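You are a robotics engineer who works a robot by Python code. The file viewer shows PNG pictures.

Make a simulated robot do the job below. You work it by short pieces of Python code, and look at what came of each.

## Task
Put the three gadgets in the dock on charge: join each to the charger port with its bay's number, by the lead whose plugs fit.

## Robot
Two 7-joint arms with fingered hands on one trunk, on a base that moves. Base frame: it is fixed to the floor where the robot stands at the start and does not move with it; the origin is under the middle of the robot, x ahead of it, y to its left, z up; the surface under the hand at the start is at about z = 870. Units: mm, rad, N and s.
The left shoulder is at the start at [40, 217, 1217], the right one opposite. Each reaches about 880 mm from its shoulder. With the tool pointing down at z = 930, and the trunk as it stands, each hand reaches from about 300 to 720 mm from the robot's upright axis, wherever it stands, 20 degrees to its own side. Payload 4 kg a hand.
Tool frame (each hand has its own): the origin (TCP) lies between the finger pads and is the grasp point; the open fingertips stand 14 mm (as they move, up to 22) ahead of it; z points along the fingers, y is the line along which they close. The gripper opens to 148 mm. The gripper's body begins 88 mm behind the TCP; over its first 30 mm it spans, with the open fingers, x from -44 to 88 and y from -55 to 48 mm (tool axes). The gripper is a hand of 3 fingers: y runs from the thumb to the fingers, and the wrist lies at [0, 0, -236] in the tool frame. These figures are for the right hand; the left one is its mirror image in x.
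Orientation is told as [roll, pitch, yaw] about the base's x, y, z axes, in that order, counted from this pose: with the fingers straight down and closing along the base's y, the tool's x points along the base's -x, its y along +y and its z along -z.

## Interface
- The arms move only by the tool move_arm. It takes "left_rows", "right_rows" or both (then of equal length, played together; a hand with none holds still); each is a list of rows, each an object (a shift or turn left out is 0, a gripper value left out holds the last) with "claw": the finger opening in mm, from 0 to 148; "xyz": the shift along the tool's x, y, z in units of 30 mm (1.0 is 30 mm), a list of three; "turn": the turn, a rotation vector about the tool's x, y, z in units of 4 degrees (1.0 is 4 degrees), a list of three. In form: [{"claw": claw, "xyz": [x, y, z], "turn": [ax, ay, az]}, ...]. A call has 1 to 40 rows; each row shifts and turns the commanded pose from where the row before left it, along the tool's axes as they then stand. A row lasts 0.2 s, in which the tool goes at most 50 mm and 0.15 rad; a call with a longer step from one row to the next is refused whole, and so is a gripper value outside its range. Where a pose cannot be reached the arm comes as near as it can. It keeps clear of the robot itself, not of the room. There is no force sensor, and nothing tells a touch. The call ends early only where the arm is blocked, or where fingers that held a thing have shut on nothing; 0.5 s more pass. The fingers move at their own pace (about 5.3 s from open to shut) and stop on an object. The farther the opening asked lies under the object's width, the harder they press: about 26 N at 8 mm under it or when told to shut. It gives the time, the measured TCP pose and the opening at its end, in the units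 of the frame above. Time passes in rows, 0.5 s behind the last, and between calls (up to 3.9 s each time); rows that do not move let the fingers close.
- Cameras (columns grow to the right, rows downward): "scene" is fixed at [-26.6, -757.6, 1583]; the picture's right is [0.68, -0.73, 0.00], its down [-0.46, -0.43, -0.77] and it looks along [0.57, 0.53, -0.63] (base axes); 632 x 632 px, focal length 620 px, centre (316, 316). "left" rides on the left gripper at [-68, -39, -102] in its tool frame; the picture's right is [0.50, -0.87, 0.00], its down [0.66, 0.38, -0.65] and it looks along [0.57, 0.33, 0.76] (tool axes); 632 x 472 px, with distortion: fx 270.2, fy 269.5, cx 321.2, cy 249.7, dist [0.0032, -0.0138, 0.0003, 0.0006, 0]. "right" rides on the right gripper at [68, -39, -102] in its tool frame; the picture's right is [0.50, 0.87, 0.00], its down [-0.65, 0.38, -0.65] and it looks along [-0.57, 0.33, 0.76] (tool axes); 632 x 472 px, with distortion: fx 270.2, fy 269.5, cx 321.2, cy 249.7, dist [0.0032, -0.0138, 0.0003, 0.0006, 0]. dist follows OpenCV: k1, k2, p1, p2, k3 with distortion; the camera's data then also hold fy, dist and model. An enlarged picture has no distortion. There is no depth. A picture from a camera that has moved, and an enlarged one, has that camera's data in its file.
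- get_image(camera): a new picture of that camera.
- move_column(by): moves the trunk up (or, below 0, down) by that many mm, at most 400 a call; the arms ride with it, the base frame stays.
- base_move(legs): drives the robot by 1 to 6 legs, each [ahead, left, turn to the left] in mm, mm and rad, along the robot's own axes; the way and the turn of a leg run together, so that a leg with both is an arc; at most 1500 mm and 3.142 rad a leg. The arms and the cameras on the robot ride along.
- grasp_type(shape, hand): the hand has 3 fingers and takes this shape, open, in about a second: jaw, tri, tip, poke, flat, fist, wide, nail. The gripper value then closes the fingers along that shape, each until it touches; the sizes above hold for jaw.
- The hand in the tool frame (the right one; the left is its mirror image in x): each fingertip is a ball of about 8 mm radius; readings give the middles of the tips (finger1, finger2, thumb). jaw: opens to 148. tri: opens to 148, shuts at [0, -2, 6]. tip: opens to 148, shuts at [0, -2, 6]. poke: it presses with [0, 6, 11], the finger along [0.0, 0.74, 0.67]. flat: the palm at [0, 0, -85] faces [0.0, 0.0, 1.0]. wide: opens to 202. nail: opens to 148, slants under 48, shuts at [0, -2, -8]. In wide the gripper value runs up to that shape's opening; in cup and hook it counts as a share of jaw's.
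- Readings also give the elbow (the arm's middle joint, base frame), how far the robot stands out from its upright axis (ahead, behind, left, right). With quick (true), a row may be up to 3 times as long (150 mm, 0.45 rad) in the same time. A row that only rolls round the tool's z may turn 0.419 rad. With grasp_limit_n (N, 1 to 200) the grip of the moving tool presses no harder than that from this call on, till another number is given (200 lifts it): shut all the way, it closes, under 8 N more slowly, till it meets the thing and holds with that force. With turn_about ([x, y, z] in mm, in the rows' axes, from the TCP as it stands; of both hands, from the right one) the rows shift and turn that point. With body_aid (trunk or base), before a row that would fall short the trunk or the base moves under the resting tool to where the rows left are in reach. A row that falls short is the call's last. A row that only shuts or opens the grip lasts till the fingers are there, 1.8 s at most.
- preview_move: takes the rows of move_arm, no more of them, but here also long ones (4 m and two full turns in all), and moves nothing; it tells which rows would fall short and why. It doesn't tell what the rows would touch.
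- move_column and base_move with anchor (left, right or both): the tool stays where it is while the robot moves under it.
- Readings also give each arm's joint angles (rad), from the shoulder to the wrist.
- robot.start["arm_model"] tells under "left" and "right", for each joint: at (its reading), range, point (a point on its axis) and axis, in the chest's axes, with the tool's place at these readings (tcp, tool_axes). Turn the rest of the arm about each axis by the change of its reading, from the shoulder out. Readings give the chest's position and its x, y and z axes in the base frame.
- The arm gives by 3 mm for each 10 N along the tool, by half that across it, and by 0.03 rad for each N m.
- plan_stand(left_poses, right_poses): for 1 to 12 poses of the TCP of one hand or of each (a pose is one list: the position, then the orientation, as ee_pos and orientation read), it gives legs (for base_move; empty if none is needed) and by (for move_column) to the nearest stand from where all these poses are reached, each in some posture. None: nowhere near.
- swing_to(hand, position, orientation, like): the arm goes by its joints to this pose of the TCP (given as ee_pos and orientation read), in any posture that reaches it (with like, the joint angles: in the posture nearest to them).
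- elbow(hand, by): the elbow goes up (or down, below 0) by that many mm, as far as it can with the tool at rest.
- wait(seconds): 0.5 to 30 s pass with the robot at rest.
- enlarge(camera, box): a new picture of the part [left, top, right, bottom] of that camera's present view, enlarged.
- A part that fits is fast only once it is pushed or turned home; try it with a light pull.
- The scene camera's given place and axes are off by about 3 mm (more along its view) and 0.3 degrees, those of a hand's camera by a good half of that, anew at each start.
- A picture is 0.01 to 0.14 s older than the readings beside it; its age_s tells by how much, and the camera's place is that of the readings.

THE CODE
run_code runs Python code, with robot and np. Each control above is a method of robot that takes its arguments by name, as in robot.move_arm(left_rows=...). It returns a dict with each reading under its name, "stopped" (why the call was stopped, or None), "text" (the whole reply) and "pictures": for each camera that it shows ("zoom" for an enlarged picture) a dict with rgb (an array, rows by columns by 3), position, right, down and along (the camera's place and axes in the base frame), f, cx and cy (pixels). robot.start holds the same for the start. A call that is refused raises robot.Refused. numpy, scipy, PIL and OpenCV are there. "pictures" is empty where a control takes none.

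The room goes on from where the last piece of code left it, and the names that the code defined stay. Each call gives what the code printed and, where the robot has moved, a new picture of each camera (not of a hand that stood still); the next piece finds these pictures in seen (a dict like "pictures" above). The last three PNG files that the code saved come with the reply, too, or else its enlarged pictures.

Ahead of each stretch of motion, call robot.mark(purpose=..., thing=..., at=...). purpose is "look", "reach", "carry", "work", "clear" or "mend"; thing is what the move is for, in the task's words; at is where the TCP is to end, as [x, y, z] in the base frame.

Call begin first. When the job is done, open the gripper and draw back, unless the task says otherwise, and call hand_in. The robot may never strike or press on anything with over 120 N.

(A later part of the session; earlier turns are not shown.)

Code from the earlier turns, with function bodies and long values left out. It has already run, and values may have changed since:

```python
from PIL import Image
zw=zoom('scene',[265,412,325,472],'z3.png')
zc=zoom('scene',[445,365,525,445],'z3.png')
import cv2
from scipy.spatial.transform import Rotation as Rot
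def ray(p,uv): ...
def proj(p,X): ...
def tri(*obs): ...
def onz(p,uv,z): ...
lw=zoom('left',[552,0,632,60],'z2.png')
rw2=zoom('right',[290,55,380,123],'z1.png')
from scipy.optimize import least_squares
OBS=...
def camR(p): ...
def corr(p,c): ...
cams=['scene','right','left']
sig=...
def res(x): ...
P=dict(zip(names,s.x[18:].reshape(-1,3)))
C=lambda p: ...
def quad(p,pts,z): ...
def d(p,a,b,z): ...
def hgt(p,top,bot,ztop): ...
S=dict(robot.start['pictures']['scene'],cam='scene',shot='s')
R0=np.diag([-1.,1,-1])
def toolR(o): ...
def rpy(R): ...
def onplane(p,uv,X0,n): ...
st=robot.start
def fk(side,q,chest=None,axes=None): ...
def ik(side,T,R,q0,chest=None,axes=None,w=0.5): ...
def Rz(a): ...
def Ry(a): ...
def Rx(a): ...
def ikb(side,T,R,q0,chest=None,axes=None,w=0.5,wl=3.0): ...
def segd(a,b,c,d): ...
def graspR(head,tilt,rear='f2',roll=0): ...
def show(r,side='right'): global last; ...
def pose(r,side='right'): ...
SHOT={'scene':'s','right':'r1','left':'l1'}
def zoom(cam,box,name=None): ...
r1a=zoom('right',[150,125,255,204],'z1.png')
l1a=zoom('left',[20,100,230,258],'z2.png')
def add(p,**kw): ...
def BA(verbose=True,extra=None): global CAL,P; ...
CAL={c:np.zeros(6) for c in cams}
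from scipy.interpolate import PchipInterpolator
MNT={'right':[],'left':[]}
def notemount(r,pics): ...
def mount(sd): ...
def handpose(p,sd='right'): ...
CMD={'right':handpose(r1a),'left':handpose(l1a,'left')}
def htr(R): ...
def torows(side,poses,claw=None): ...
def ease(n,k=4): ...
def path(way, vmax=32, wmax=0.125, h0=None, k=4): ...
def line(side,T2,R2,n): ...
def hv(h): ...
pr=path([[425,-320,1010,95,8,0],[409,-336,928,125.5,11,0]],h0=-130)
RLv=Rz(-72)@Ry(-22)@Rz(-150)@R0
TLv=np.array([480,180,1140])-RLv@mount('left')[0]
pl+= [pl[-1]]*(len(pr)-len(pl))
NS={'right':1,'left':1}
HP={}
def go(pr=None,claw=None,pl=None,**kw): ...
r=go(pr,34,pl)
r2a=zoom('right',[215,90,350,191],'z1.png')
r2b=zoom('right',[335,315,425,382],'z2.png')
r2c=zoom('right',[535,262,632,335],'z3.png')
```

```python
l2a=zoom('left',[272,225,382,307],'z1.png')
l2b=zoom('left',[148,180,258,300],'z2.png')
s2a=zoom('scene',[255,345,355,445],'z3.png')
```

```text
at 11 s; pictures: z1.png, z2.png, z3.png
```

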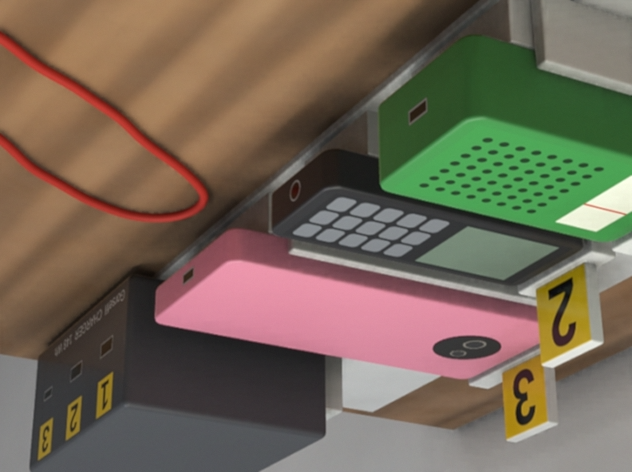

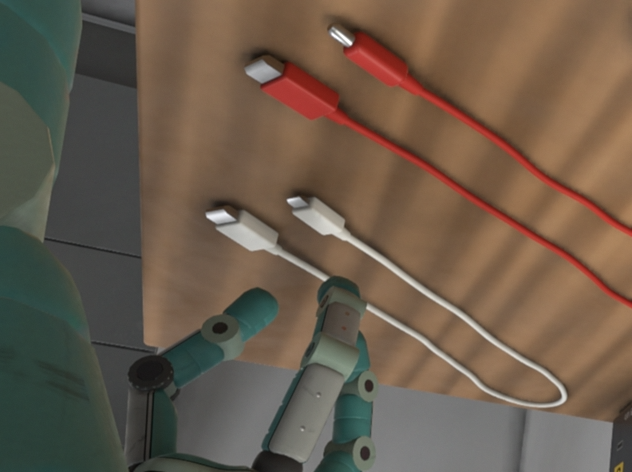

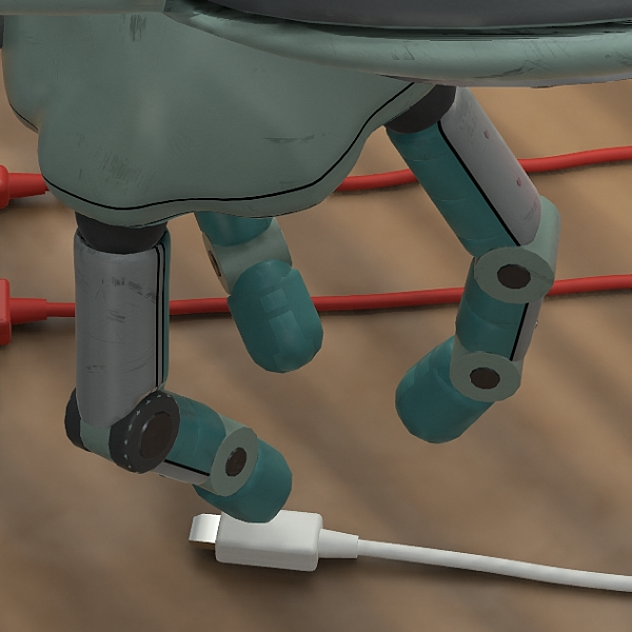

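```python
r2d=zoom('right',[110,150,310,300],'z1.png')
r2e=zoom('right',[340,150,540,300],'z2.png')
l2c=zoom('left',[270,160,340,212],'z3.png')
```

```text
at 11 s; pictures: z1.png, z2.png, z3.png
```

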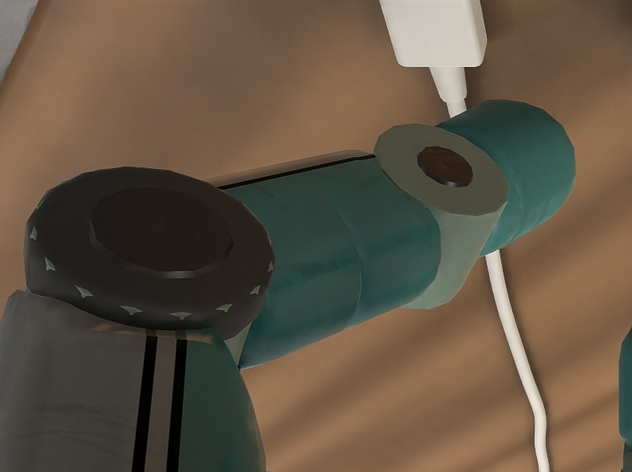

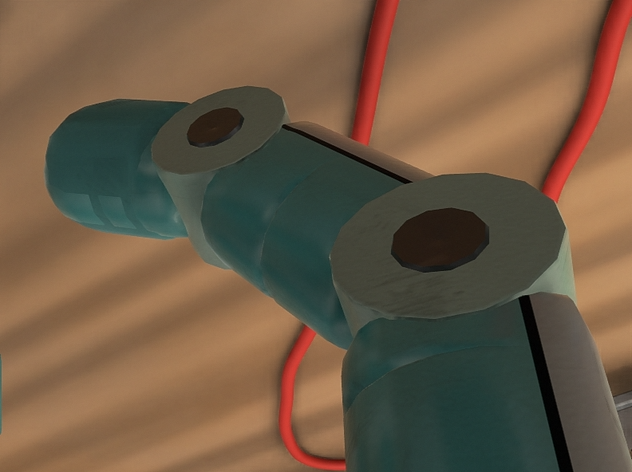

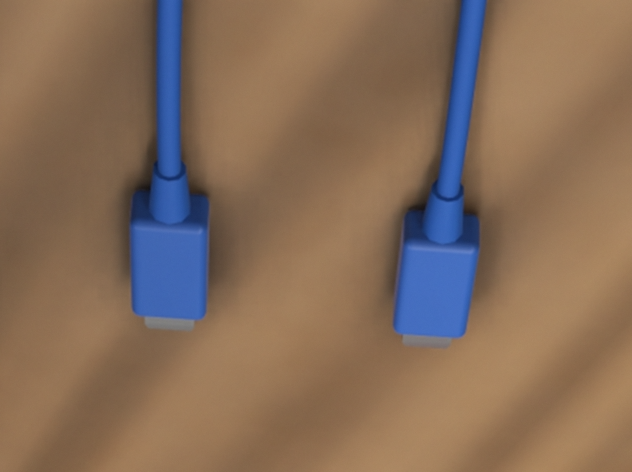

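```python
def qc(*q):
    a,b,c,d_=[np.r_[x,1.] for x in q];x=np.cross(np.cross(a,c),np.cross(b,d_));return tuple(x[:2]/x[2])
add(r2a,wA_b1=(167,170),wA_b2=(59,170),wS_b1=(553,162),wS_b2=(476,161))
add(r2b,c1=qc((358,201),(431,180),(439,222),(365,243)),c2=qc((185,253),(249,234),(254,274),(189,292)),lab1=qc((368,309),(458,287),(477,397),(383,417)),lab2=qc((190,354),(269,335),(280,440),(198,457)))
add(r2c,g2=(247.5,179.5))
add(l2a,g1=(417.5,111.5),g2=(295,190),g3=(188,275.5),c1=(106.5,346),c2=(76,370.5),lab1=(105,395),lab2=(73.5,418),dotA=(490,140),dotB=(425,185.5),dotD=(598.5,169),dotC=(531,211.5),c3=(47.5,393.5),lab3=(45,440))
add(zc,c3=qc((438,433),(484,468),(479,488),(433,452)),lab3=qc((453,316),(531,374),(514,436),(437,377)))
add(l2b,Rtd2=(219.5,327.5),Rtm2=(149,372),wA_rel=(278,250),wS_rel=(347,237),rA_rel=(344,120),rB_rel=(419,90),rB_tip=(332,28))
add(r2d,Rtd2=(445,166),Rtm2=(161,229))
add(l2c,b2_rel=(170,170),b1_rel=(448,191))
BA()
T,R=HP['right']
for k in ('Rtd2','Rtm2'): print(k,R.T@(P[k]-T))
print(mount('right')[0],[m[0] for m in MNT['right']])
```

```text
70.2 275 {'scene': array([-0.18, -4.06, -3.65,  0.05,  0.22,  0.24]), 'right': array([-1.1 , -0.38,  4.07,  0.12, -0.27,  0.14]), 'left': array([-0.69,  1.28,  3.83,  0.2 , -0.09, -0.06])}
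g1 [ 651.17 -218.08  906.53] [0.32 0.34 1.06] [0.7, 1.0, 0.2, 0.8]
g2 [ 637.62 -298.83  899.1 ] [0.33 0.31 1.04] [0.7, 0.8, 0.5, 0.5]
g3 [ 622.48 -389.52  898.62] [0.36 0.4  1.07] [0.4, 1.0, 0.8]
c1 [ 607.91 -476.28  900.46] [0.31 0.41 1.05] [0.7, 1.0, 0.9, 0.4]
c2 [ 601.49 -513.86  900.49] [0.31 0.43 1.05] [0.5, 1.0, 1.0, 0.1]
lab1 [ 608.38 -476.49  923.09] [0.32 0.4  1.04] [0.9, 1.5, 1.6, 0.4]
lab2 [ 602.02 -513.97  923.11] [0.32 0.42 1.04] [1.0, 1.8, 1.7, 0.7]
dotA [ 667.34 -202.51  921.36] [0.32 0.35 1.04] [0.6, 0.5, 1.2, 1.3]
dotB [ 661.21 -238.08  921.37] [0.32 0.34 1.05] [0.3, 1.0, 0.4, 0.4]
dotC [ 702.69 -245.13  921.44] [0.35 0.36 1.05] [0.4, 1.0, 0.4, 0.3]
dotD [ 708.68 -209.67  921.38] [0.35 0.36 1.05] [0.5, 1.2, 0.3, 0.2]
plateC [ 672.57 -177.02  873.12] [0.54 0.44 1.23] [0.5, 0.8, 0.5]
wA_rel [ 378.21 -369.51  873.96] [0.18 0.28 1.1 ] [0.3, 0.2, 0.8]
wS_rel [ 412.94 -342.47  873.4 ] [0.21 0.3  1.12] [0.6, 0.6, 0.9]
rA_rel [ 415.53 -233.72  874.21] [0.15 0.24 1.08] [1.1, 1.9, 1.3, 1.8, 0.2]
rB_rel [ 445.42 -201.27  874.6 ] [0.14 0.24 1.08] [1.3, 0.7, 0.6, 0.7, 0.2]
rA_b1 [ 393.84 -205.16  876.36] [0.14 0.23 1.09] [1.6, 0.2, 1.2, 1.4]
rA_b2 [ 385.56 -214.11  876.66] [0.14 0.22 1.09] [0.7, 0.6, 1.5, 1.1]
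wA_b1 [ 362.72 -337.34  876.62] [0.15 0.25 1.08] [0.8, 1.1, 0.7, 1.6]
wA_b2 [ 352.86 -344.33  876.49] [0.14 0.25 1.07] [1.2, 1.0, 0.2, 0.3]
wS_b1 [ 397.04 -312.95  875.03] [0.16 0.24 1.08] [1.3, 0.9, 0.5, 2.1]
wS_b2 [ 390.24 -317.75  875.03] [0.15 0.24 1.08] [0.7, 1.1, 0.6, 0.9]
rB_tip [ 413.06 -171.47  874.97] [0.15 0.24 1.09] [1.4, 1.5, 1.2, 2.7, 1.3]
b1_rel [ 567.56 -107.79  874.13] [0.24 0.29 1.06] [0.9, 0.8, 1.4, 0.8]
b2_rel [ 524.66 -116.93  874.24] [0.21 0.28 1.06] [0.9, 1.4, 2.3, 0.6]
b1_b1 [ 578.99 -139.74  875.12] [0.37 0.37 1.19] [0.4, 0.5, 0.4]
b1_b2 [ 570.49 -141.82  875.49] [0.36 0.37 1.19] [0.9, 1.4, 0.8]
b2_b1 [ 535.78 -149.13  875.38] [0.3  0.34 1.17] [0.2, 0.1, 0.2]
b2_b2 [ 527.62 -151.    875.61] [0.29 0.33 1.16] [1.4, 1.2, 0.7]
Rtd [ 375.78 -433.38 1243.2 ] [0.26 0.23 1.04] [1.0, 0.7]
Rtm [ 374.78 -421.07 1274.85] [0.3  0.23 1.03] [0.6, 0.5]
Rf1d [ 312.73 -322.85 1243.99] [0.18 0.33 1.05] [1.0, 0.7]
c3 [ 594.98 -551.38  900.7 ] [0.42 0.46 1.1 ] [0.1, 0.1]
lab3 [ 595.22 -551.52  923.56] [0.42 0.45 1.1 ] [0.7, 0.4]
Rtd2 [ 369.82 -329.24  937.39] [0.23 0.68 1.24] [1.2, 0.7]
Rtm2 [ 347.68 -324.49  963.92] [0.22 1.11 1.33] [0.2, 0.1]
Rtd2 [  7.51 -35.55 -13.11]
Rtm2 [  9.82 -54.49 -42.3 ]
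[  67.2   -38.45 -102.16] [array([  67.76,  -38.37, -101.14]), array([  67.4 ,  -37.34, -103.39]), array([  66.43,  -39.63, -101.94])]
at 11 s; pictures: none, as the robot has not moved
```

```python
def draw(p,segs=(),circ=(),pts=(),name='z1.png',col=(0,255,0)):
    im=np.ascontiguousarray(p['rgb']).copy();q=C(p)
    I=lambda X:tuple(np.round((proj(q,X)-0.5)*16).astype(int).tolist())
    for a,b in segs: cv2.line(im,I(a),I(b),col,1,cv2.LINE_AA,4)
    for X,rad in circ:
        d_=X-q['position'];d_/=np.linalg.norm(d_);u=np.cross(d_,[0,0,1.]);u/=np.linalg.norm(u);v=np.cross(d_,u)
        cs=[X+rad*(u*np.cos(t)+v*np.sin(t)) for t in np.linspace(0,2*np.pi,41)]
        for a,b in zip(cs,cs[1:]): cv2.line(im,I(a),I(b),(255,255,0),1,cv2.LINE_AA,4)
    for X in pts: cv2.circle(im,I(X),32,(255,0,255),-1,cv2.LINE_AA,4)
    Image.fromarray(im).save(name)
FD=np.array([[.866,.5,0],[-.866,.5,0],[0,-1,0]])
T,R=HP['right']
tips=[T+R@(FD[i]*24.9+[0,0,6]) for i in range(3)]
sil=[(r2d,2,[(498,100),(520,102),(545,110),(562,125),(575,150),(575,175),(563,203)]),(r2e,0,[(113,100),(85,106),(62,122),(50,140),(45,170),(50,195),(70,220)]),
(s2a,2,[(290,470),(291,490),(280,512),(262,522),(240,520)]),(s2a,0,[(322,335),(315,358),(295,372),(270,371),(250,358)]),(s2a,1,[(396,400),(400,420),(415,438),(435,443),(458,436)]),(l2b,2,[(245,290),(258,287),(271,293),(278,305),(274,319)])]
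def f(x):
    o=[]
    for p,i,pts in sil:
        for uv in pts:
            a,d_=ray(C(p),uv);o.append(np.linalg.norm(np.cross(tips[i]+R@x[:3]-a,d_))-x[3])
    return o
s=least_squares(f,[0,0,0,8.]);print(s.x,s.fun)
OFF=s.x[:3].copy()
for p,nm in ((r2d,'z1.png'),(s2a,'z2.png'),(l2b,'z3.png')): draw(p,circ=[(t+R@OFF,8) for t in tips],name=nm)
```

```text
[-0.69 -0.69  1.92  8.29] [ 0.92  0.25  0.07 -0.12 -0.12 -0.21  0.1   0.54 -0.28 -0.78 -0.96 -0.91 -0.22  0.81 -0.01 -0.13  0.2   0.45  0.53  0.9  -0.   -0.85 -0.99  0.18
 -0.65 -0.85 -0.27  0.23  1.12  2.19  0.87 -0.99 -1.18  0.16]
at 11 s; pictures: z1.png, z2.png, z3.png
```

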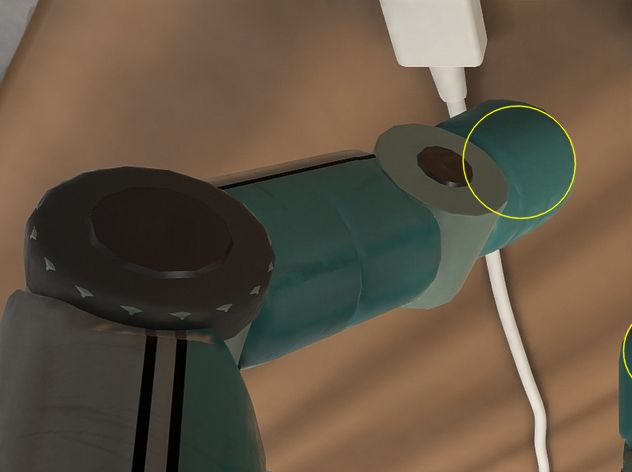

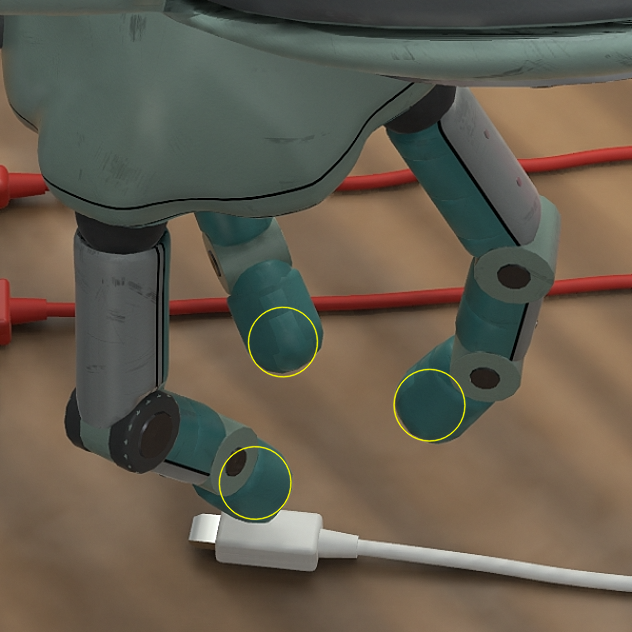

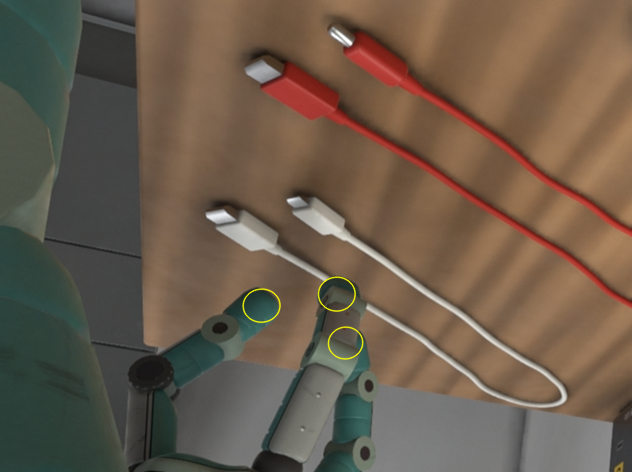

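```python
OFF=np.array([-0.6,-0.6,1.5]);ZT=870.1
def tcp_for(Pp,h,t,rr,roll=0):
    R=graspR(h,t,roll=roll);return np.array(Pp)-R@(-FD[1]*rr/2+[0,0,6]+OFF)
def err(): return HP['right'][0]-CMD['right'][0]
def balls(r=None):
    T,R=HP['right'];return [T+R@(np.array(t)+OFF) for t in last['right_fingertips']]
fr=(P['wS_b1']+P['wS_b2'])/2;h=np.degrees(np.arctan2(*(fr-P['wS_rel'])[1::-1]));print(fr,h)
Pp=fr-hv(h)*17.8;Pp[2]=ZT+8-0.3
Tg=tcp_for(Pp,h,14,17)-err();print(Tg)
pr=path([[*(Tg+[0,0,14]),h,14,0],[*Tg,h,14,0]],vmax=9,k=3)
r=go(pr,26)
print(balls())
a=zoom('right',[250,140,400,280],'z1.png');b=zoom('scene',[270,400,340,460],'z2.png');c=zoom('left',[170,215,240,267],'z3.png')
```

```text
[ 393.64 -315.35  875.03] 125.42809531525191
[ 410.13 -335.53  886.02]
stopped None t 12.9
  ee_pos [407.7, -332.1, 888.2]
  orientation [0.122, -0.213, -1.489]
  opening 26.0
  fingertips [[18.2, 9.7, 6.2], [-18.2, 10.2, 6.1], [0.1, -20.3, 6.2]]
  joint angles [-0.478, 1.742, -0.07, 2.396, -2.525, 1.485, -2.293]
  elbow [281.0, -510.2, 1255.8]
 cmd [ 410.13 -335.53  886.02] [125.43  14.     0.  ] cam-based [ 407.62 -332.05  887.68] [125.56  14.01   0.17]
[array([ 416.23, -315.45,  877.57]), array([ 419.68, -350.83,  885.41]), array([ 388.1 , -336.34,  877.84])]
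at 13 s; pictures: scene, right, z1.png, z2.png, z3.png
```

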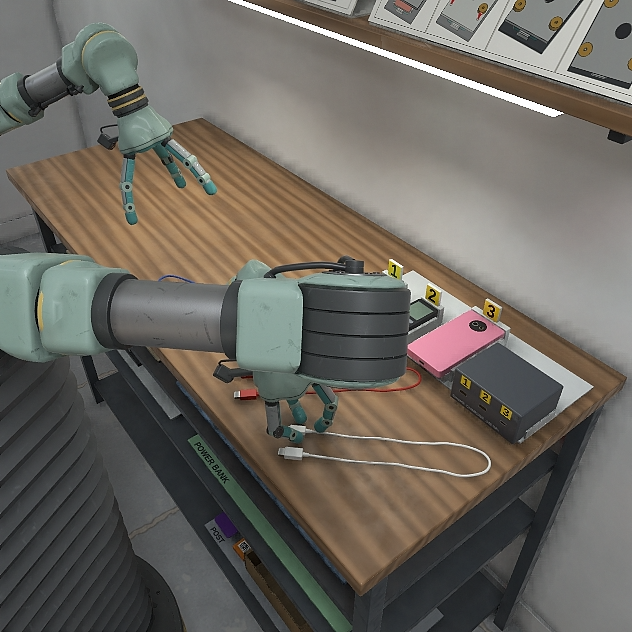

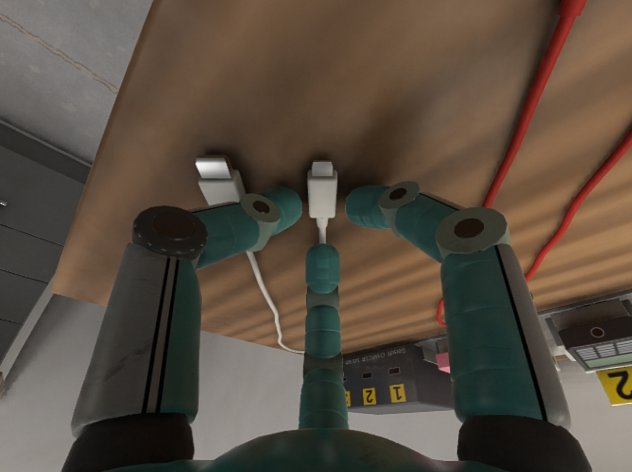

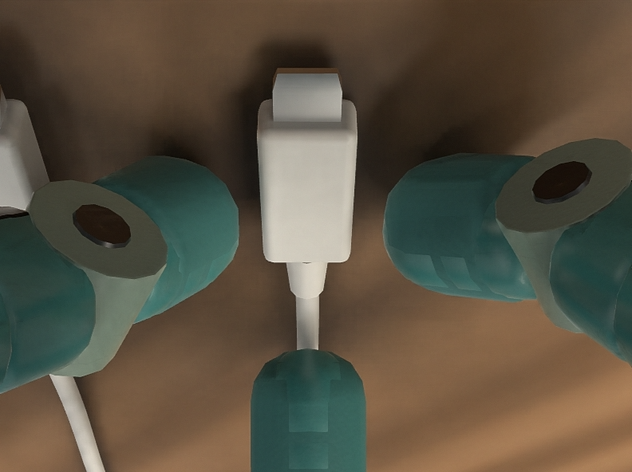

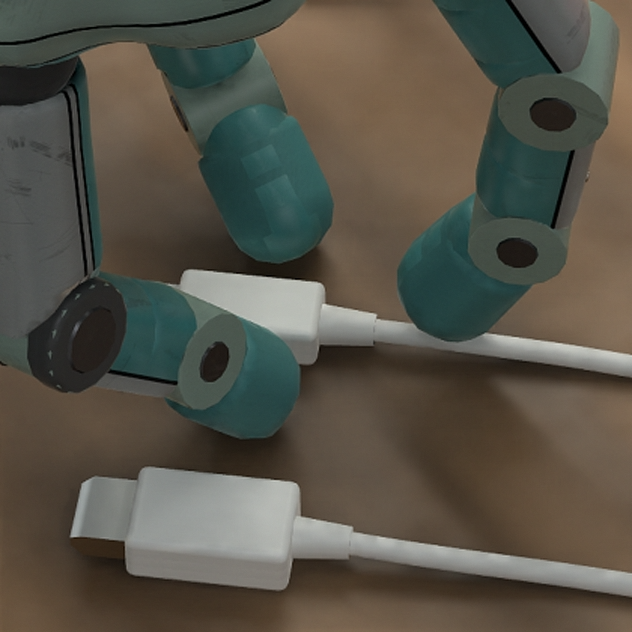

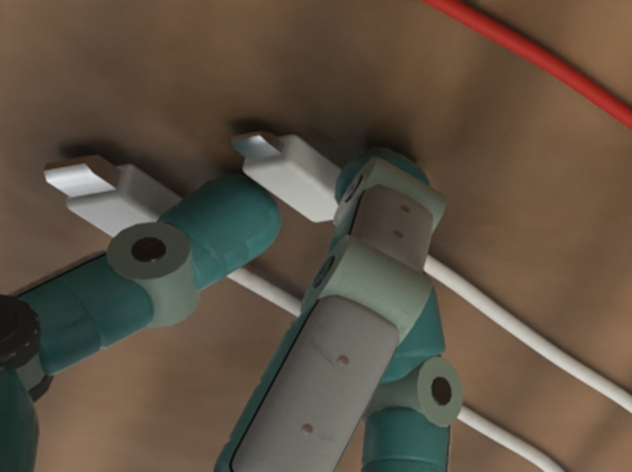

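```python
def refresh():
    global last
    rr=robot.get_image(camera='right');p=rr['pictures']['right'];HP['right']=handpose(p);HP['pic']=p
    if 'right_fingertips' in rr: last=rr
    print('now',HP['right'][0],htr(HP['right'][1]),'err',err())
    return rr
rr=refresh();print(rr.keys());print(rr['text'])
a=zoom('right',[180,140,380,290],'z1.png')
draw(a,pts=[P[k] for k in ('wS_b1','wS_b2','wA_b1','wA_b2','wS_rel')],circ=[(b_,8) for b_ in balls()],name='z1.png')
b=zoom('right',[335,340,435,415]);draw(b,pts=[P[k] for k in ('c1','c2','lab1','lab2')],name='z2.png')
c=zoom('scene',[270,400,340,460]);draw(c,pts=[P[k] for k in ('wS_b1','wS_b2','wA_b1','wA_b2','wS_rel')],circ=[(b_,8) for b_ in balls()],name='z3.png')
```

```text
now [ 407.62 -332.05  887.68] [125.56  14.01   0.17] err [-2.51  3.47  1.66]
dict_keys(['stopped', 'text', 'taken', 'pictures'])
taken
at 13 s; pictures: z1.png, z2.png, z3.png
```

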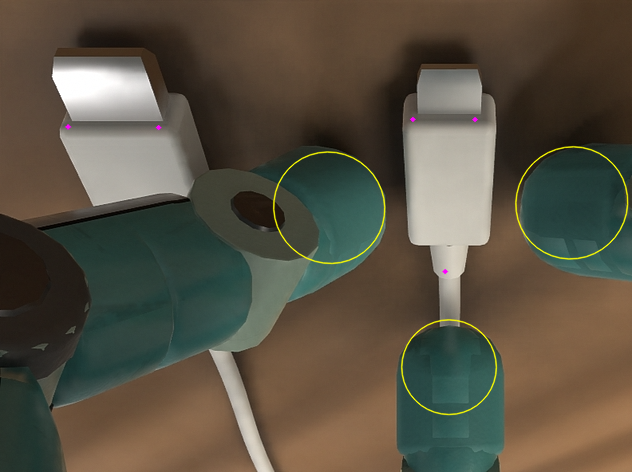

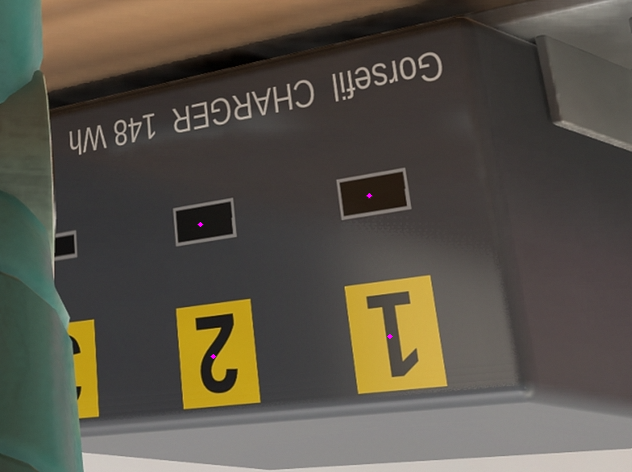

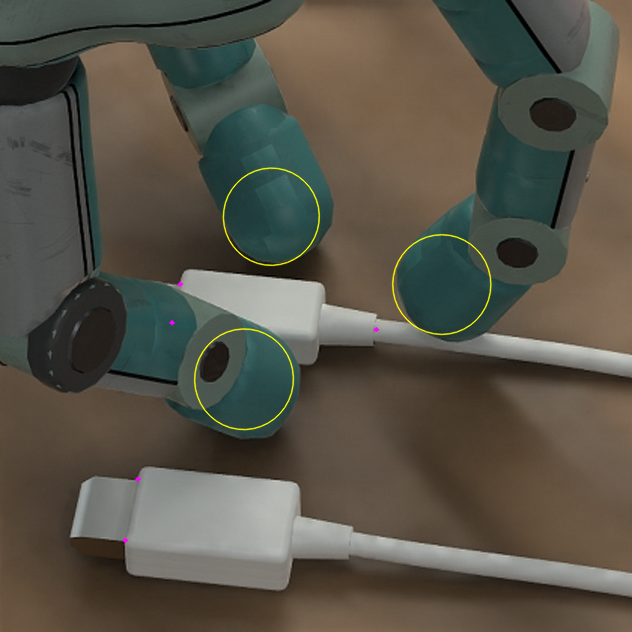

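```python
r3a,r3b=a,b
add(r3a,wS_b1=(481,114),wS_b2=(418,114),wA_b1=(163,121),wA_b2=(73,121))
add(r3b,c1=qc((336,178),(406,167),(412,209),(342,220)),c2=qc((173,207),(234,197),(236,238),(176,247)),lab1=qc((345,286),(430,275),(447,386),(358,394)),lab2=qc((176,308),(251,299),(260,403),(184,409)))
def rel(dx=0,dy=0,dz=0,n=3,hold=0):
    T,R=CMD['right'];p=line('right',T+np.array([dx,dy,dz]),R,n);return p+[p[-1]]*hold
v=-1.5*hv(h)
pr=rel(v[0],v[1],-1.3,2,4)
r=go(pr,[26,26,26,13,13,13])
print(balls())
a=zoom('right',[250,140,400,280],'z1.png');b=zoom('scene',[270,400,340,460],'z2.png');c=zoom('left',[170,215,240,267],'z3.png')
```

```text
stopped None t 15.3
  ee_pos [409.6, -333.6, 888.5]
  orientation [0.125, -0.212, -1.488]
  opening 13.6
  fingertips [[5.6, 8.9, 3.3], [-1.7, 0.2, -0.9], [-0.1, -12.2, 3.8]]
  joint angles [-0.464, 1.74, -0.086, 2.395, -2.529, 1.482, -2.293]
  elbow [274.6, -510.8, 1252.5]
 cmd [ 411.   -336.75  884.72] [125.43  14.     0.  ] cam-based [ 409.43 -333.77  888.2 ] [125.49  14.09  -0.03]
[array([ 417.9 , -328.95,  883.51]), array([ 409.31, -336.17,  888.06]), array([ 397.61, -336.88,  881.64])]
at 15 s; pictures: scene, right, z1.png, z2.png, z3.png
```

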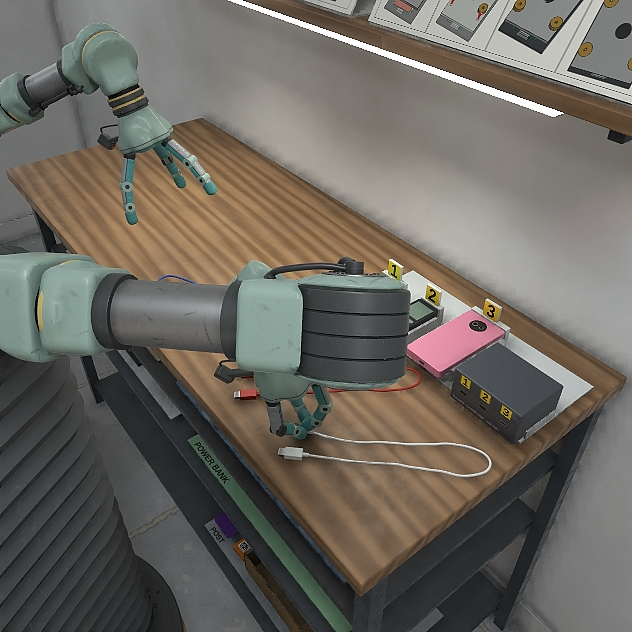

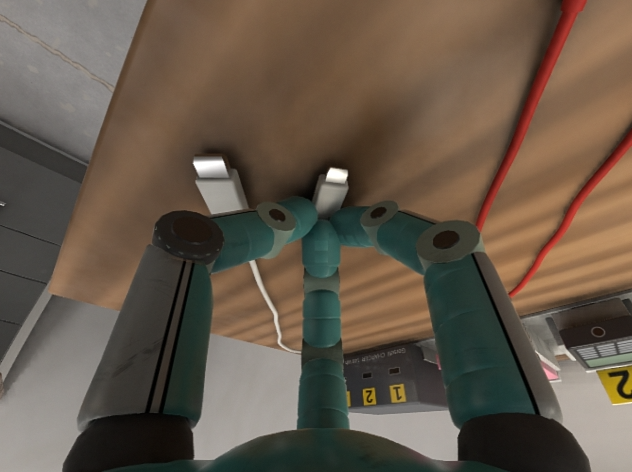

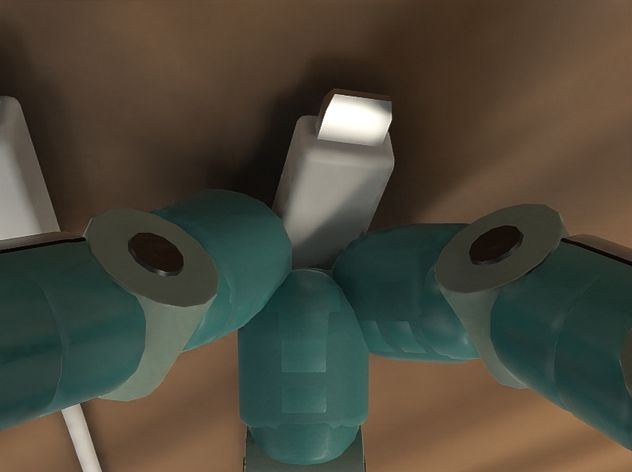

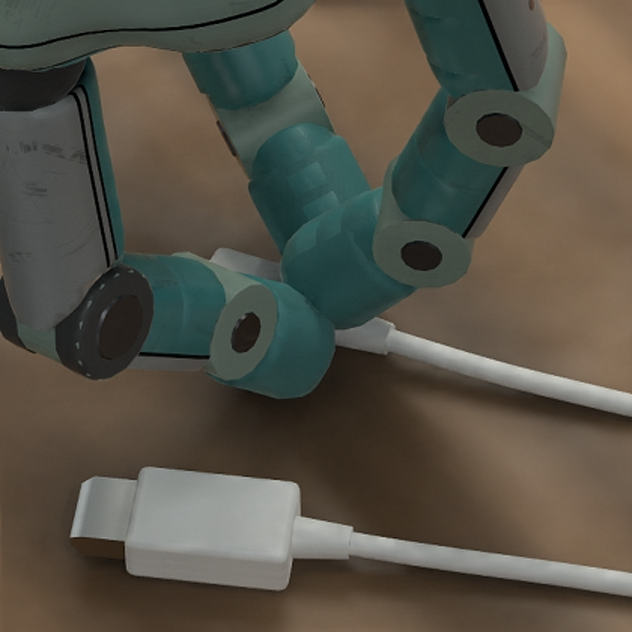

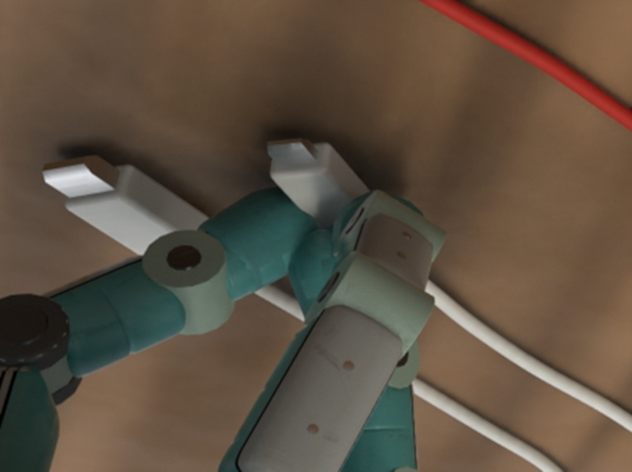

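```python
r4a,s4a,l4a=a,b,c
add(r2a,wS_f1=(548,100),wS_f2=(481,99),wA_f1=(148,80),wA_f2=(46,80))
add(r3a,wS_f1=(477,69),wS_f2=(421,69),wA_f1=(139,57),wA_f2=(53,56))
add(zw,wS_f1=(216,156),wS_f2=(210,194),wA_f1=(149,386),wA_f2=(135,447))
add(rw2,wS_f1=(390,375),wS_f2=(389,338),wA_f1=(394,152),wA_f2=(392,87))
add(lw,wS_f1=(215,97),wS_f2=(240,121),wA_f1=(350,247),wA_f2=(385,277))
SC={}
def C(p):
    q=corr(p,CAL[p['cam']])
    if p['shot'] in SC: q=shotcorr(q,SC[p['shot']])
    return q
def shotcorr(q,c):
    # turn about a point 120 mm ahead of the camera (near the TCP), then shift
    R=camR(q);piv=q['position']+120*R[:,2];W=Rot.from_rotvec(c[3:]).as_matrix()
    q=dict(q);q['position']=piv+W@(q['position']-piv)+c[:3];q['right'],q['down'],q['along']=(W@R).T;return q
ssig=np.array([.6,.6,.6,.0017,.0017,.0017])
def BA(verbose=True):
    global CAL,P
    names=[n for n in OBS if len({p['shot'] for p,_ in OBS[n]})>1]
    X0=np.array([tri(*[(C(p),uv) for p,uv in OBS[n]])[0] for n in names])
    pics={}
    for i,n in enumerate(names):
        for p,uv in OBS[n]:
            e=pics.setdefault(id(p),[p,[],[]]);e[1].append(i);e[2].append(uv)
    for e in pics.values():
        dist=np.linalg.norm(X0[e[1]]-e[0]['position'],axis=1)
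        w=np.array([0.3 if ('rel' in names[i] or 'tip' in names[i]) else 0.08 for i in e[1]])
        e.append(np.hypot(0.6,w*e[0]['f']/dist)[:,None])
    shots=sorted({e[0]['shot'] for e in pics.values()}-{'s'});m=18+6*len(shots)
    def res(x):
        Cc={c:x[6*i:6*i+6]*sig[c] for i,c in enumerate(cams)};Sc={c:x[18+6*i:24+6*i]*ssig for i,c in enumerate(shots)}
        XX=x[m:].reshape(-1,3);X=dict(zip(names,XX));r=[x[:m]]
        for p,ii,uv,sg in pics.values():
            q=corr(p,Cc[p['cam']])
            if p['shot']!='s': q=shotcorr(q,Sc[p['shot']])
            r.append(((proj(q,XX[ii])-uv)/sg).ravel())
        z=lambda a:X[a][2]
        r.append(np.array([z('dotA')-z('dotB'),z('dotA')-z('dotC'),z('dotA')-z('dotD'),z('c1')-z('c2'),z('c1')-z('c3'),z('wA_rel')-z('rA_rel'),
          (z('wA_b1')+z('wA_b2')-z('rA_b1')-z('rA_b2'))/2,z('b1_rel')-z('b2_rel')])/0.2)
        return np.concatenate(r)
    s=least_squares(res,np.r_[np.concatenate([CAL[c]/sig[c] for c in cams]),np.concatenate([SC.get(c,np.zeros(6))/ssig for c in shots]),X0.ravel()],max_nfev=8)
    CAL={c:s.x[6*i:6*i+6]*sig[c] for i,c in enumerate(cams)}
    SC.update({c:s.x[18+6*i:24+6*i]*ssig for i,c in enumerate(shots)})
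    P=dict(zip(names,s.x[m:].reshape(-1,3)))
    print(round(s.cost,1),len(s.fun))
    for c,v in list(CAL.items())+[(c,SC[c]) for c in shots]: print(c,np.r_[v[:3],np.degrees(v[3:])])
    for i,n in enumerate(names):
        if verbose is True or (verbose and n in verbose): print(n,P[n],[round(float(np.linalg.norm(proj(C(p),P[n])-uv)),1) for p,uv in OBS[n]])
BA()
print(l2a['position'],l4a['position'])
```

```text
77.2 368
scene [ 0.56 -3.95 -3.47  0.13  0.13  0.13]
right [-1.2  -0.13  3.31 -0.04 -0.13  0.14]
left [-1.3   0.91  2.6   0.03 -0.01 -0.04]
l0 [-0.13  0.22 -0.3   0.05  0.03  0.01]
l2 [-0.15 -0.03  0.26  0.08 -0.    0.02]
r0 [-0.04 -0.16 -0.06 -0.04  0.06 -0.03]
r1 [ 0.19  0.05 -0.12 -0.03  0.01  0.02]
r2 [-0.05  0.5  -0.21 -0.03 -0.09  0.  ]
r3 [ 0.11 -0.62  0.2  -0.03 -0.01 -0.05]
g1 [ 650.87 -216.83  908.11] [0.5, 0.2, 0.3, 0.9]
g2 [ 637.36 -297.64  900.84] [0.4, 0.3, 0.1, 0.5]
g3 [ 622.35 -388.35  900.3 ] [0.4, 0.4, 0.5]
c1 [ 607.93 -475.    902.36] [0.1, 0.6, 0.4, 0.3, 0.2]
c2 [ 601.57 -512.57  902.41] [0.3, 0.6, 0.5, 0.3, 0.2]
lab1 [ 608.36 -475.25  924.93] [0.4, 0.3, 0.3, 0.3, 0.3]
lab2 [ 602.05 -512.7   925.  ] [0.3, 0.4, 0.5, 0.4, 0.1]
dotA [ 666.97 -201.28  922.98] [0.9, 0.3, 0.9, 1.2]
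dotB [ 660.89 -236.82  922.97] [0.1, 0.3, 0.0, 0.4]
dotC [ 702.32 -243.79  923.08] [0.2, 0.4, 0.3, 0.4]
dotD [ 708.27 -208.35  923.04] [0.1, 0.4, 0.1, 0.2]
plateC [ 672.36 -175.61  874.62] [0.6, 0.5, 0.4]
wA_rel [ 378.3  -368.74  875.21] [1.2, 0.4, 0.8]
wS_rel [ 412.98 -341.72  874.82] [1.1, 1.1, 0.7]
rA_rel [ 415.63 -232.8   875.31] [1.3, 1.2, 1.4, 1.5, 0.7]
rB_rel [ 445.41 -200.31  875.84] [1.6, 0.2, 0.2, 0.6, 0.2]
rA_b1 [ 393.9  -204.29  877.38] [1.3, 1.0, 0.5, 0.4]
rA_b2 [ 385.62 -213.25  877.67] [0.8, 0.7, 1.2, 1.2]
wA_b1 [ 362.92 -336.53  877.52] [0.5, 0.1, 0.5, 1.6, 0.9]
wA_b2 [ 353.12 -343.53  877.37] [0.5, 0.4, 0.6, 0.3, 1.4]
wS_b1 [ 397.18 -312.08  876.04] [0.6, 1.4, 0.2, 1.3, 0.8]
wS_b2 [ 390.37 -316.91  876.03] [0.2, 0.4, 0.2, 0.7, 0.7]
rB_tip [ 413.04 -170.64  876.16] [2.1, 1.4, 1.5, 2.0, 0.9]
b1_rel [ 567.25 -106.66  875.63] [1.5, 0.8, 1.1, 0.2]
b2_rel [ 524.4  -115.87  875.65] [1.2, 1.6, 1.5, 0.2]
b1_b1 [ 578.95 -138.38  876.28] [0.2, 0.5, 0.2]
b1_b2 [ 570.44 -140.48  876.62] [0.8, 1.6, 0.7]
b2_b1 [ 535.78 -147.83  876.42] [0.1, 0.1, 0.0]
b2_b2 [ 527.63 -149.72  876.63] [1.1, 1.3, 0.6]
Rtd [ 375.33 -433.19 1244.38] [0.8, 0.6]
Rtm [ 374.2  -420.96 1276.01] [0.7, 0.5]
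Rf1d [ 312.48 -322.65 1244.68] [0.2, 0.2]
c3 [ 595.18 -550.12  902.41] [0.2, 0.1]
lab3 [ 595.34 -550.3   925.3 ] [0.9, 0.5]
Rtd2 [ 369.68 -328.05  938.49] [0.7, 0.3]
Rtm2 [ 347.6  -322.74  965.14] [0.4, 0.2]
wS_f1 [ 393.06 -307.26  875.22] [0.4, 0.7, 2.2, 1.5, 0.7]
wS_f2 [ 387.22 -311.41  875.13] [0.4, 0.3, 0.6, 0.2, 0.1]
wA_f1 [ 357.28 -329.68  875.94] [0.4, 1.1, 1.1, 1.8, 0.8]
wA_f2 [ 348.53 -335.94  875.85] [0.7, 1.3, 1.1, 1.0, 1.0]
[ 477.3  180.6 1140.7] [ 477.4  180.5 1141. ]
at 15 s; pictures: none, as the robot has not moved
```

```python
ZT=871.2
PM={'C':dict(L=23.7,W=13.4,H=7.0,tw=8.35,th=2.6,fw=7.16,fh=0.9,tl=6.35),'A':dict(L=25.6,W=16.6,H=8.2,tw=12.05,th=4.5,fw=10.76,fh=1.4,tl=8.9),
    'B':dict(L=25.0,W=10.0,H=10.0,tw=4.5,th=4.5,fw=2.5,fh=2.5,tl=9.3)}
def mp(kind,n):
    m=PM[kind]
    return np.array({'b1':[0,-m['tw']/2,m['th']/2],'b2':[0,m['tw']/2,m['th']/2],'f1':[m['tl'],-m['fw']/2,m['fh']/2],'f2':[m['tl'],m['fw']/2,m['fh']/2],
      'rel':[-m['L']-9,0,0],'rear':[-m['L'],0,0],'tip':[m['tl'],0,0],'base':[0,0,0]}[n]) if isinstance(n,str) else np.array(n,float)
def pR(x): return Rz(x[3])@Ry(x[4])@Rx(x[5])
def pw(kind,x,n): return x[:3]+pR(x)@mp(kind,n)
def psegs(kind,x):
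    m=PM[kind];S_=[]
    ring=lambda a,w,h_:[pw(kind,x,[a,s*w/2,t*h_/2]) for s,t in ((1,1),(-1,1),(-1,-1),(1,-1))]
    for rs in ([ring(-m['L'],m['W'],m['H']),ring(0,m['W'],m['H'])],[ring(0,m['tw'],m['th']),ring(m['tl']-2,m['tw'],m['th']),ring(m['tl'],m['fw'],m['fh'])]):
        for r_ in rs: S_+=list(zip(r_,r_[1:]+r_[:1]))
        for r1_,r2_ in zip(rs,rs[1:]): S_+=list(zip(r1_,r2_))
    S_.append((pw(kind,x,'rear'),pw(kind,x,'rel')));return S_
def fixleft(p):
    for k in ('position','right','down','along'): p[k]=l2a[k]
    p['shot']='l2';return p
def fitplug(kind,x0,obs,static=(),prior=None):
    shots=sorted({o[0]['shot'] for o in list(obs)+list(static) if o[0]['cam']=='right'})
    def f(x):
        for i,s_ in enumerate(shots): SC[s_]=x[6+6*i:12+6*i]*ssig
        o=[x[6:]]
        for p,dct in obs:
            q=C(p)
            for n,uv in (dct.items() if isinstance(dct,dict) else dct):
                X=pw(kind,x,n);o.append((proj(q,X)-uv)/np.hypot(0.8,(0.25 if n=='rel' else 0.08)*p['f']/np.linalg.norm(X-p['position'])))
        for p,dct in static:
            q=C(p)
            for n,uv in dct.items(): o.append((proj(q,P[n])-uv)/np.hypot(0.8,0.08*p['f']/np.linalg.norm(P[n]-p['position'])))
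        if prior is not None: o.append((x[:6]-x0)/prior)
        return np.concatenate(o)
    s=least_squares(f,np.r_[x0,np.zeros(6*len(shots))]);f(s.x)
    print('plug',s.x[:6],'sd',np.sqrt(np.diag(np.linalg.inv(s.jac.T@s.jac)))[:6],'cost',round(s.cost,1),'res',s.fun.round(1))
    return s.x[:6]
fixleft(l4a)
x=fitplug('C',np.array([398,-316,876,110,5,0.]),[(r4a,dict(b1=(378,146),b2=(318,139),f1=(391,101),f2=(334,94))),(l4a,dict(f2=(268,146),f1=(297,143))),(s4a,dict(rel=(390,338)))])
for p,nm in ((r4a,'z1.png'),(s4a,'z2.png'),(l4a,'z3.png')): draw(p,segs=psegs('C',x),circ=[(b_,8) for b_ in balls()],pts=[P['wA_f1'],P['wA_f2']],name=nm)
print([pR(x).T@(b_-x[:3]) for b_ in balls()])
```

```text
plug [ 399.96 -314.82  874.82  112.91    1.05    4.36] sd [0.17 0.43 0.19 0.85 1.57 1.52] cost 16.0 res [-2.5  0.4 -1.  -0.1  0.1  0.3  2.7  0.3 -0.9 -0.3 -1.2  0.1 -0.8 -0.4 -2.   0.6  2.9  0.  -0.6  0.1]
[array([-20.15, -10.36,   9.14]), array([-23.54,   0.68,  12.79]), array([-19.53,  11.22,   5.63])]
at 15 s; pictures: z1.png, z2.png, z3.png
```

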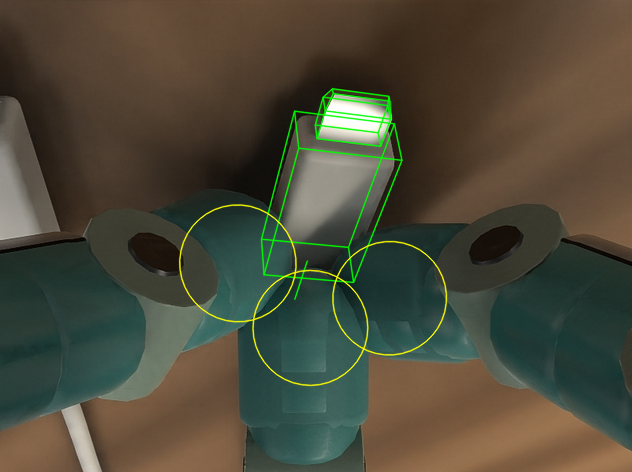

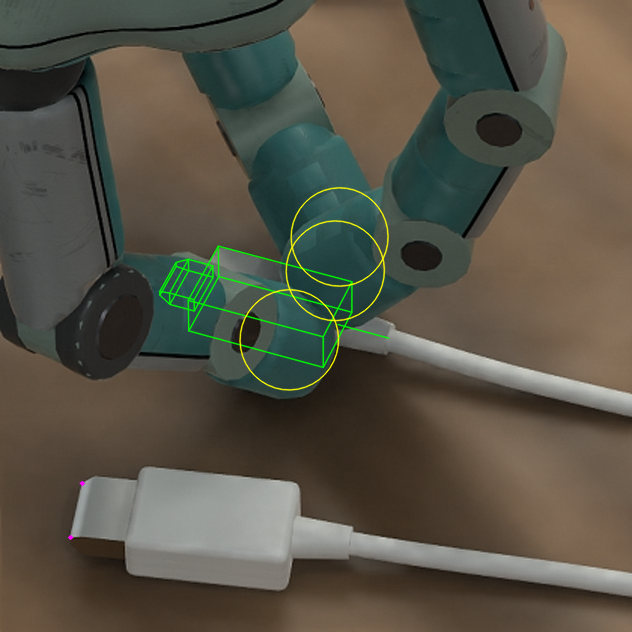

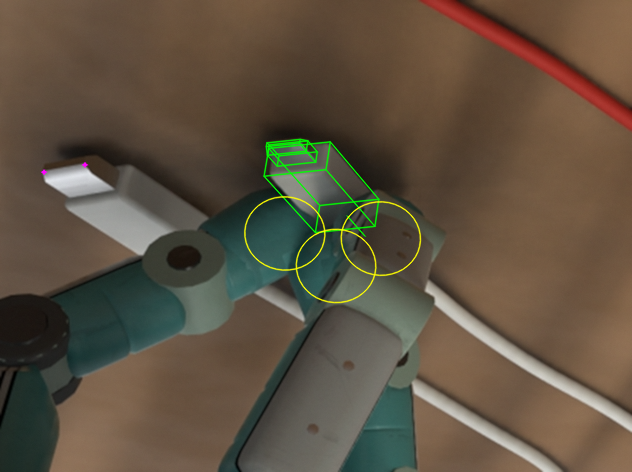

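```python
OFF=np.array([0,0,0.7])
h=113;Pp=x[:3]-hv(h)*16.8;Pp[2]=ZT+8
e=np.array([-2.0,2.9,1.4])
Tg=tcp_for(Pp,h,14,17)-e;print(Tg,CMD['right'][0])
robot.mark(purpose='mend',thing="white lead's small plug",at=Tg.round().tolist())
T0=CMD['right'][0]
pr=path([[*(T0+[0,0,4]),123,14,0],[*(Tg+[0,0,1]),h,14,0]],vmax=2.5,wmax=0.07,k=2)
r=go(pr,29)
def look(X,s=(150,70,70),names=('z1.png','z2.png','z3.png')):
    out=[]
    for cam,w,nm in zip(('right','scene','left'),s,names):
        base={'right':dict(HP['pic'],cam='right',shot=SHOT['right']),'scene':S,'left':LFULL}[cam]
        u,v=proj(C(base),X);H_=base['rgb'].shape[0];hh=w*H_/632
        u=np.clip(u,w/2,632-w/2);v=np.clip(v,hh/2,H_-hh/2)
        p=zoom(cam,[u-w/2,v-hh/2,u+w/2,v+hh/2],nm)
        out.append(fixleft(p) if cam=='left' else p)
    return out
LFULL=fixleft(dict(robot.get_image(camera='left')['pictures']['left'],cam='left'))
print(balls());a,b,c=look(Pp)
```

```text
[ 411.12 -339.29  886.36] [ 411.   -336.75  884.72]
stopped None t 17.0
  ee_pos [409.3, -337.4, 889.3]
  orientation [0.121, -0.211, -1.706]
  opening 29.0
  fingertips [[18.6, 11.9, 5.2], [-18.9, 11.4, 5.8], [-0.7, -21.7, 6.4]]
  joint angles [-0.574, 1.737, 0.054, 2.361, -2.48, 1.545, -2.145]
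  elbow [282.2, -510.6, 1251.9]
 cmd [ 411.12 -339.29  887.36] [113.  14.   0.] cam-based [ 408.8  -336.62  889.38] [112.96  13.96   0.25]
[array([ 423.55, -321.23,  881.12]), array([ 418.13, -357.63,  888.4 ]), array([ 387.93, -336.5 ,  880.1 ])]
at 17 s; pictures: scene, right, z1.png, z2.png, z3.png
```

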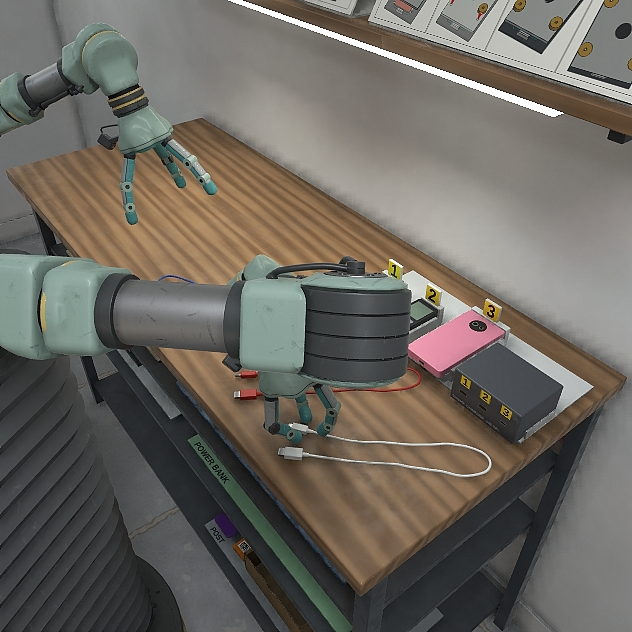

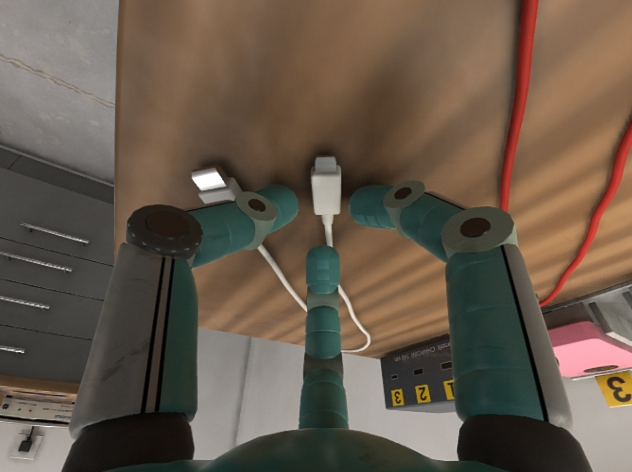

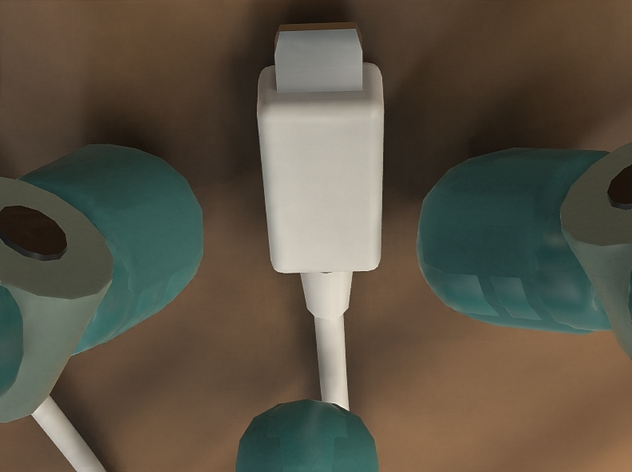

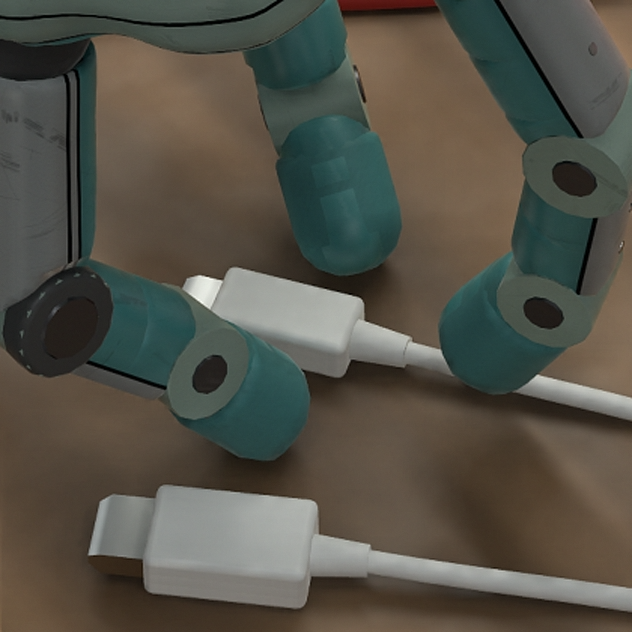

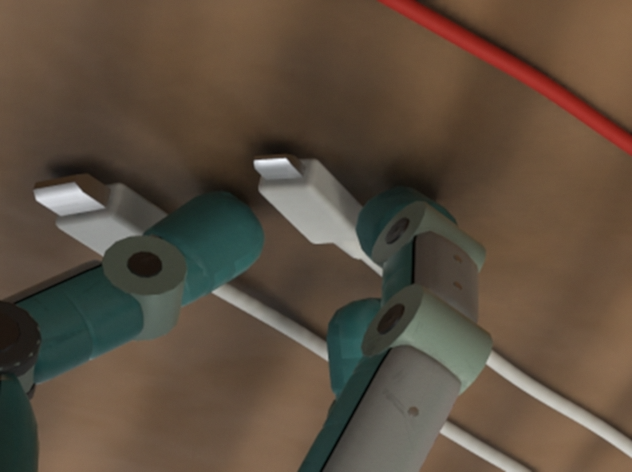

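```python
r5a,s5a,l5a=a,b,c
x=fitplug('C',x,[(r5a,dict(b1=(363,90),b2=(277,92),f1=(356,29),f2=(280,31))),(l5a,dict(f2=(254,161),f1=(285,157),b1=(303,177))),(s5a,dict(rel=(408,354),f1=(188,277),b1=(223,281)))])
print([pR(x).T@(b_-x[:3]) for b_ in balls()])
r5b=zoom('right',[372,340,466,410],'z1.png');r5c=zoom('right',[545,310,632,375],'z2.png')
draw(s5a,segs=psegs('C',x),circ=[(b_,8) for b_ in balls()],name='z3.png')
```

```text
plug [ 399.57 -313.71  874.5   115.8    -1.09   -1.32] sd [0.09 0.11 0.13 0.69 0.88 1.33] cost 14.7 res [-0.5  0.1 -1.  -0.   0.   0.1 -0.4 -0.7  0.9 -0.5 -0.4  0.4 -0.2  0.6  0.7 -0.3  1.7  2.5  1.1  0.7 -2.5 -0.7 -2.2  1.7  0.3  0.7]
[array([-17.09, -18.46,   6.52]), array([-47.35,   2.07,  14.85]), array([-15.35,  20.26,   6.36])]
at 17 s; pictures: z1.png, z2.png, z3.png
```

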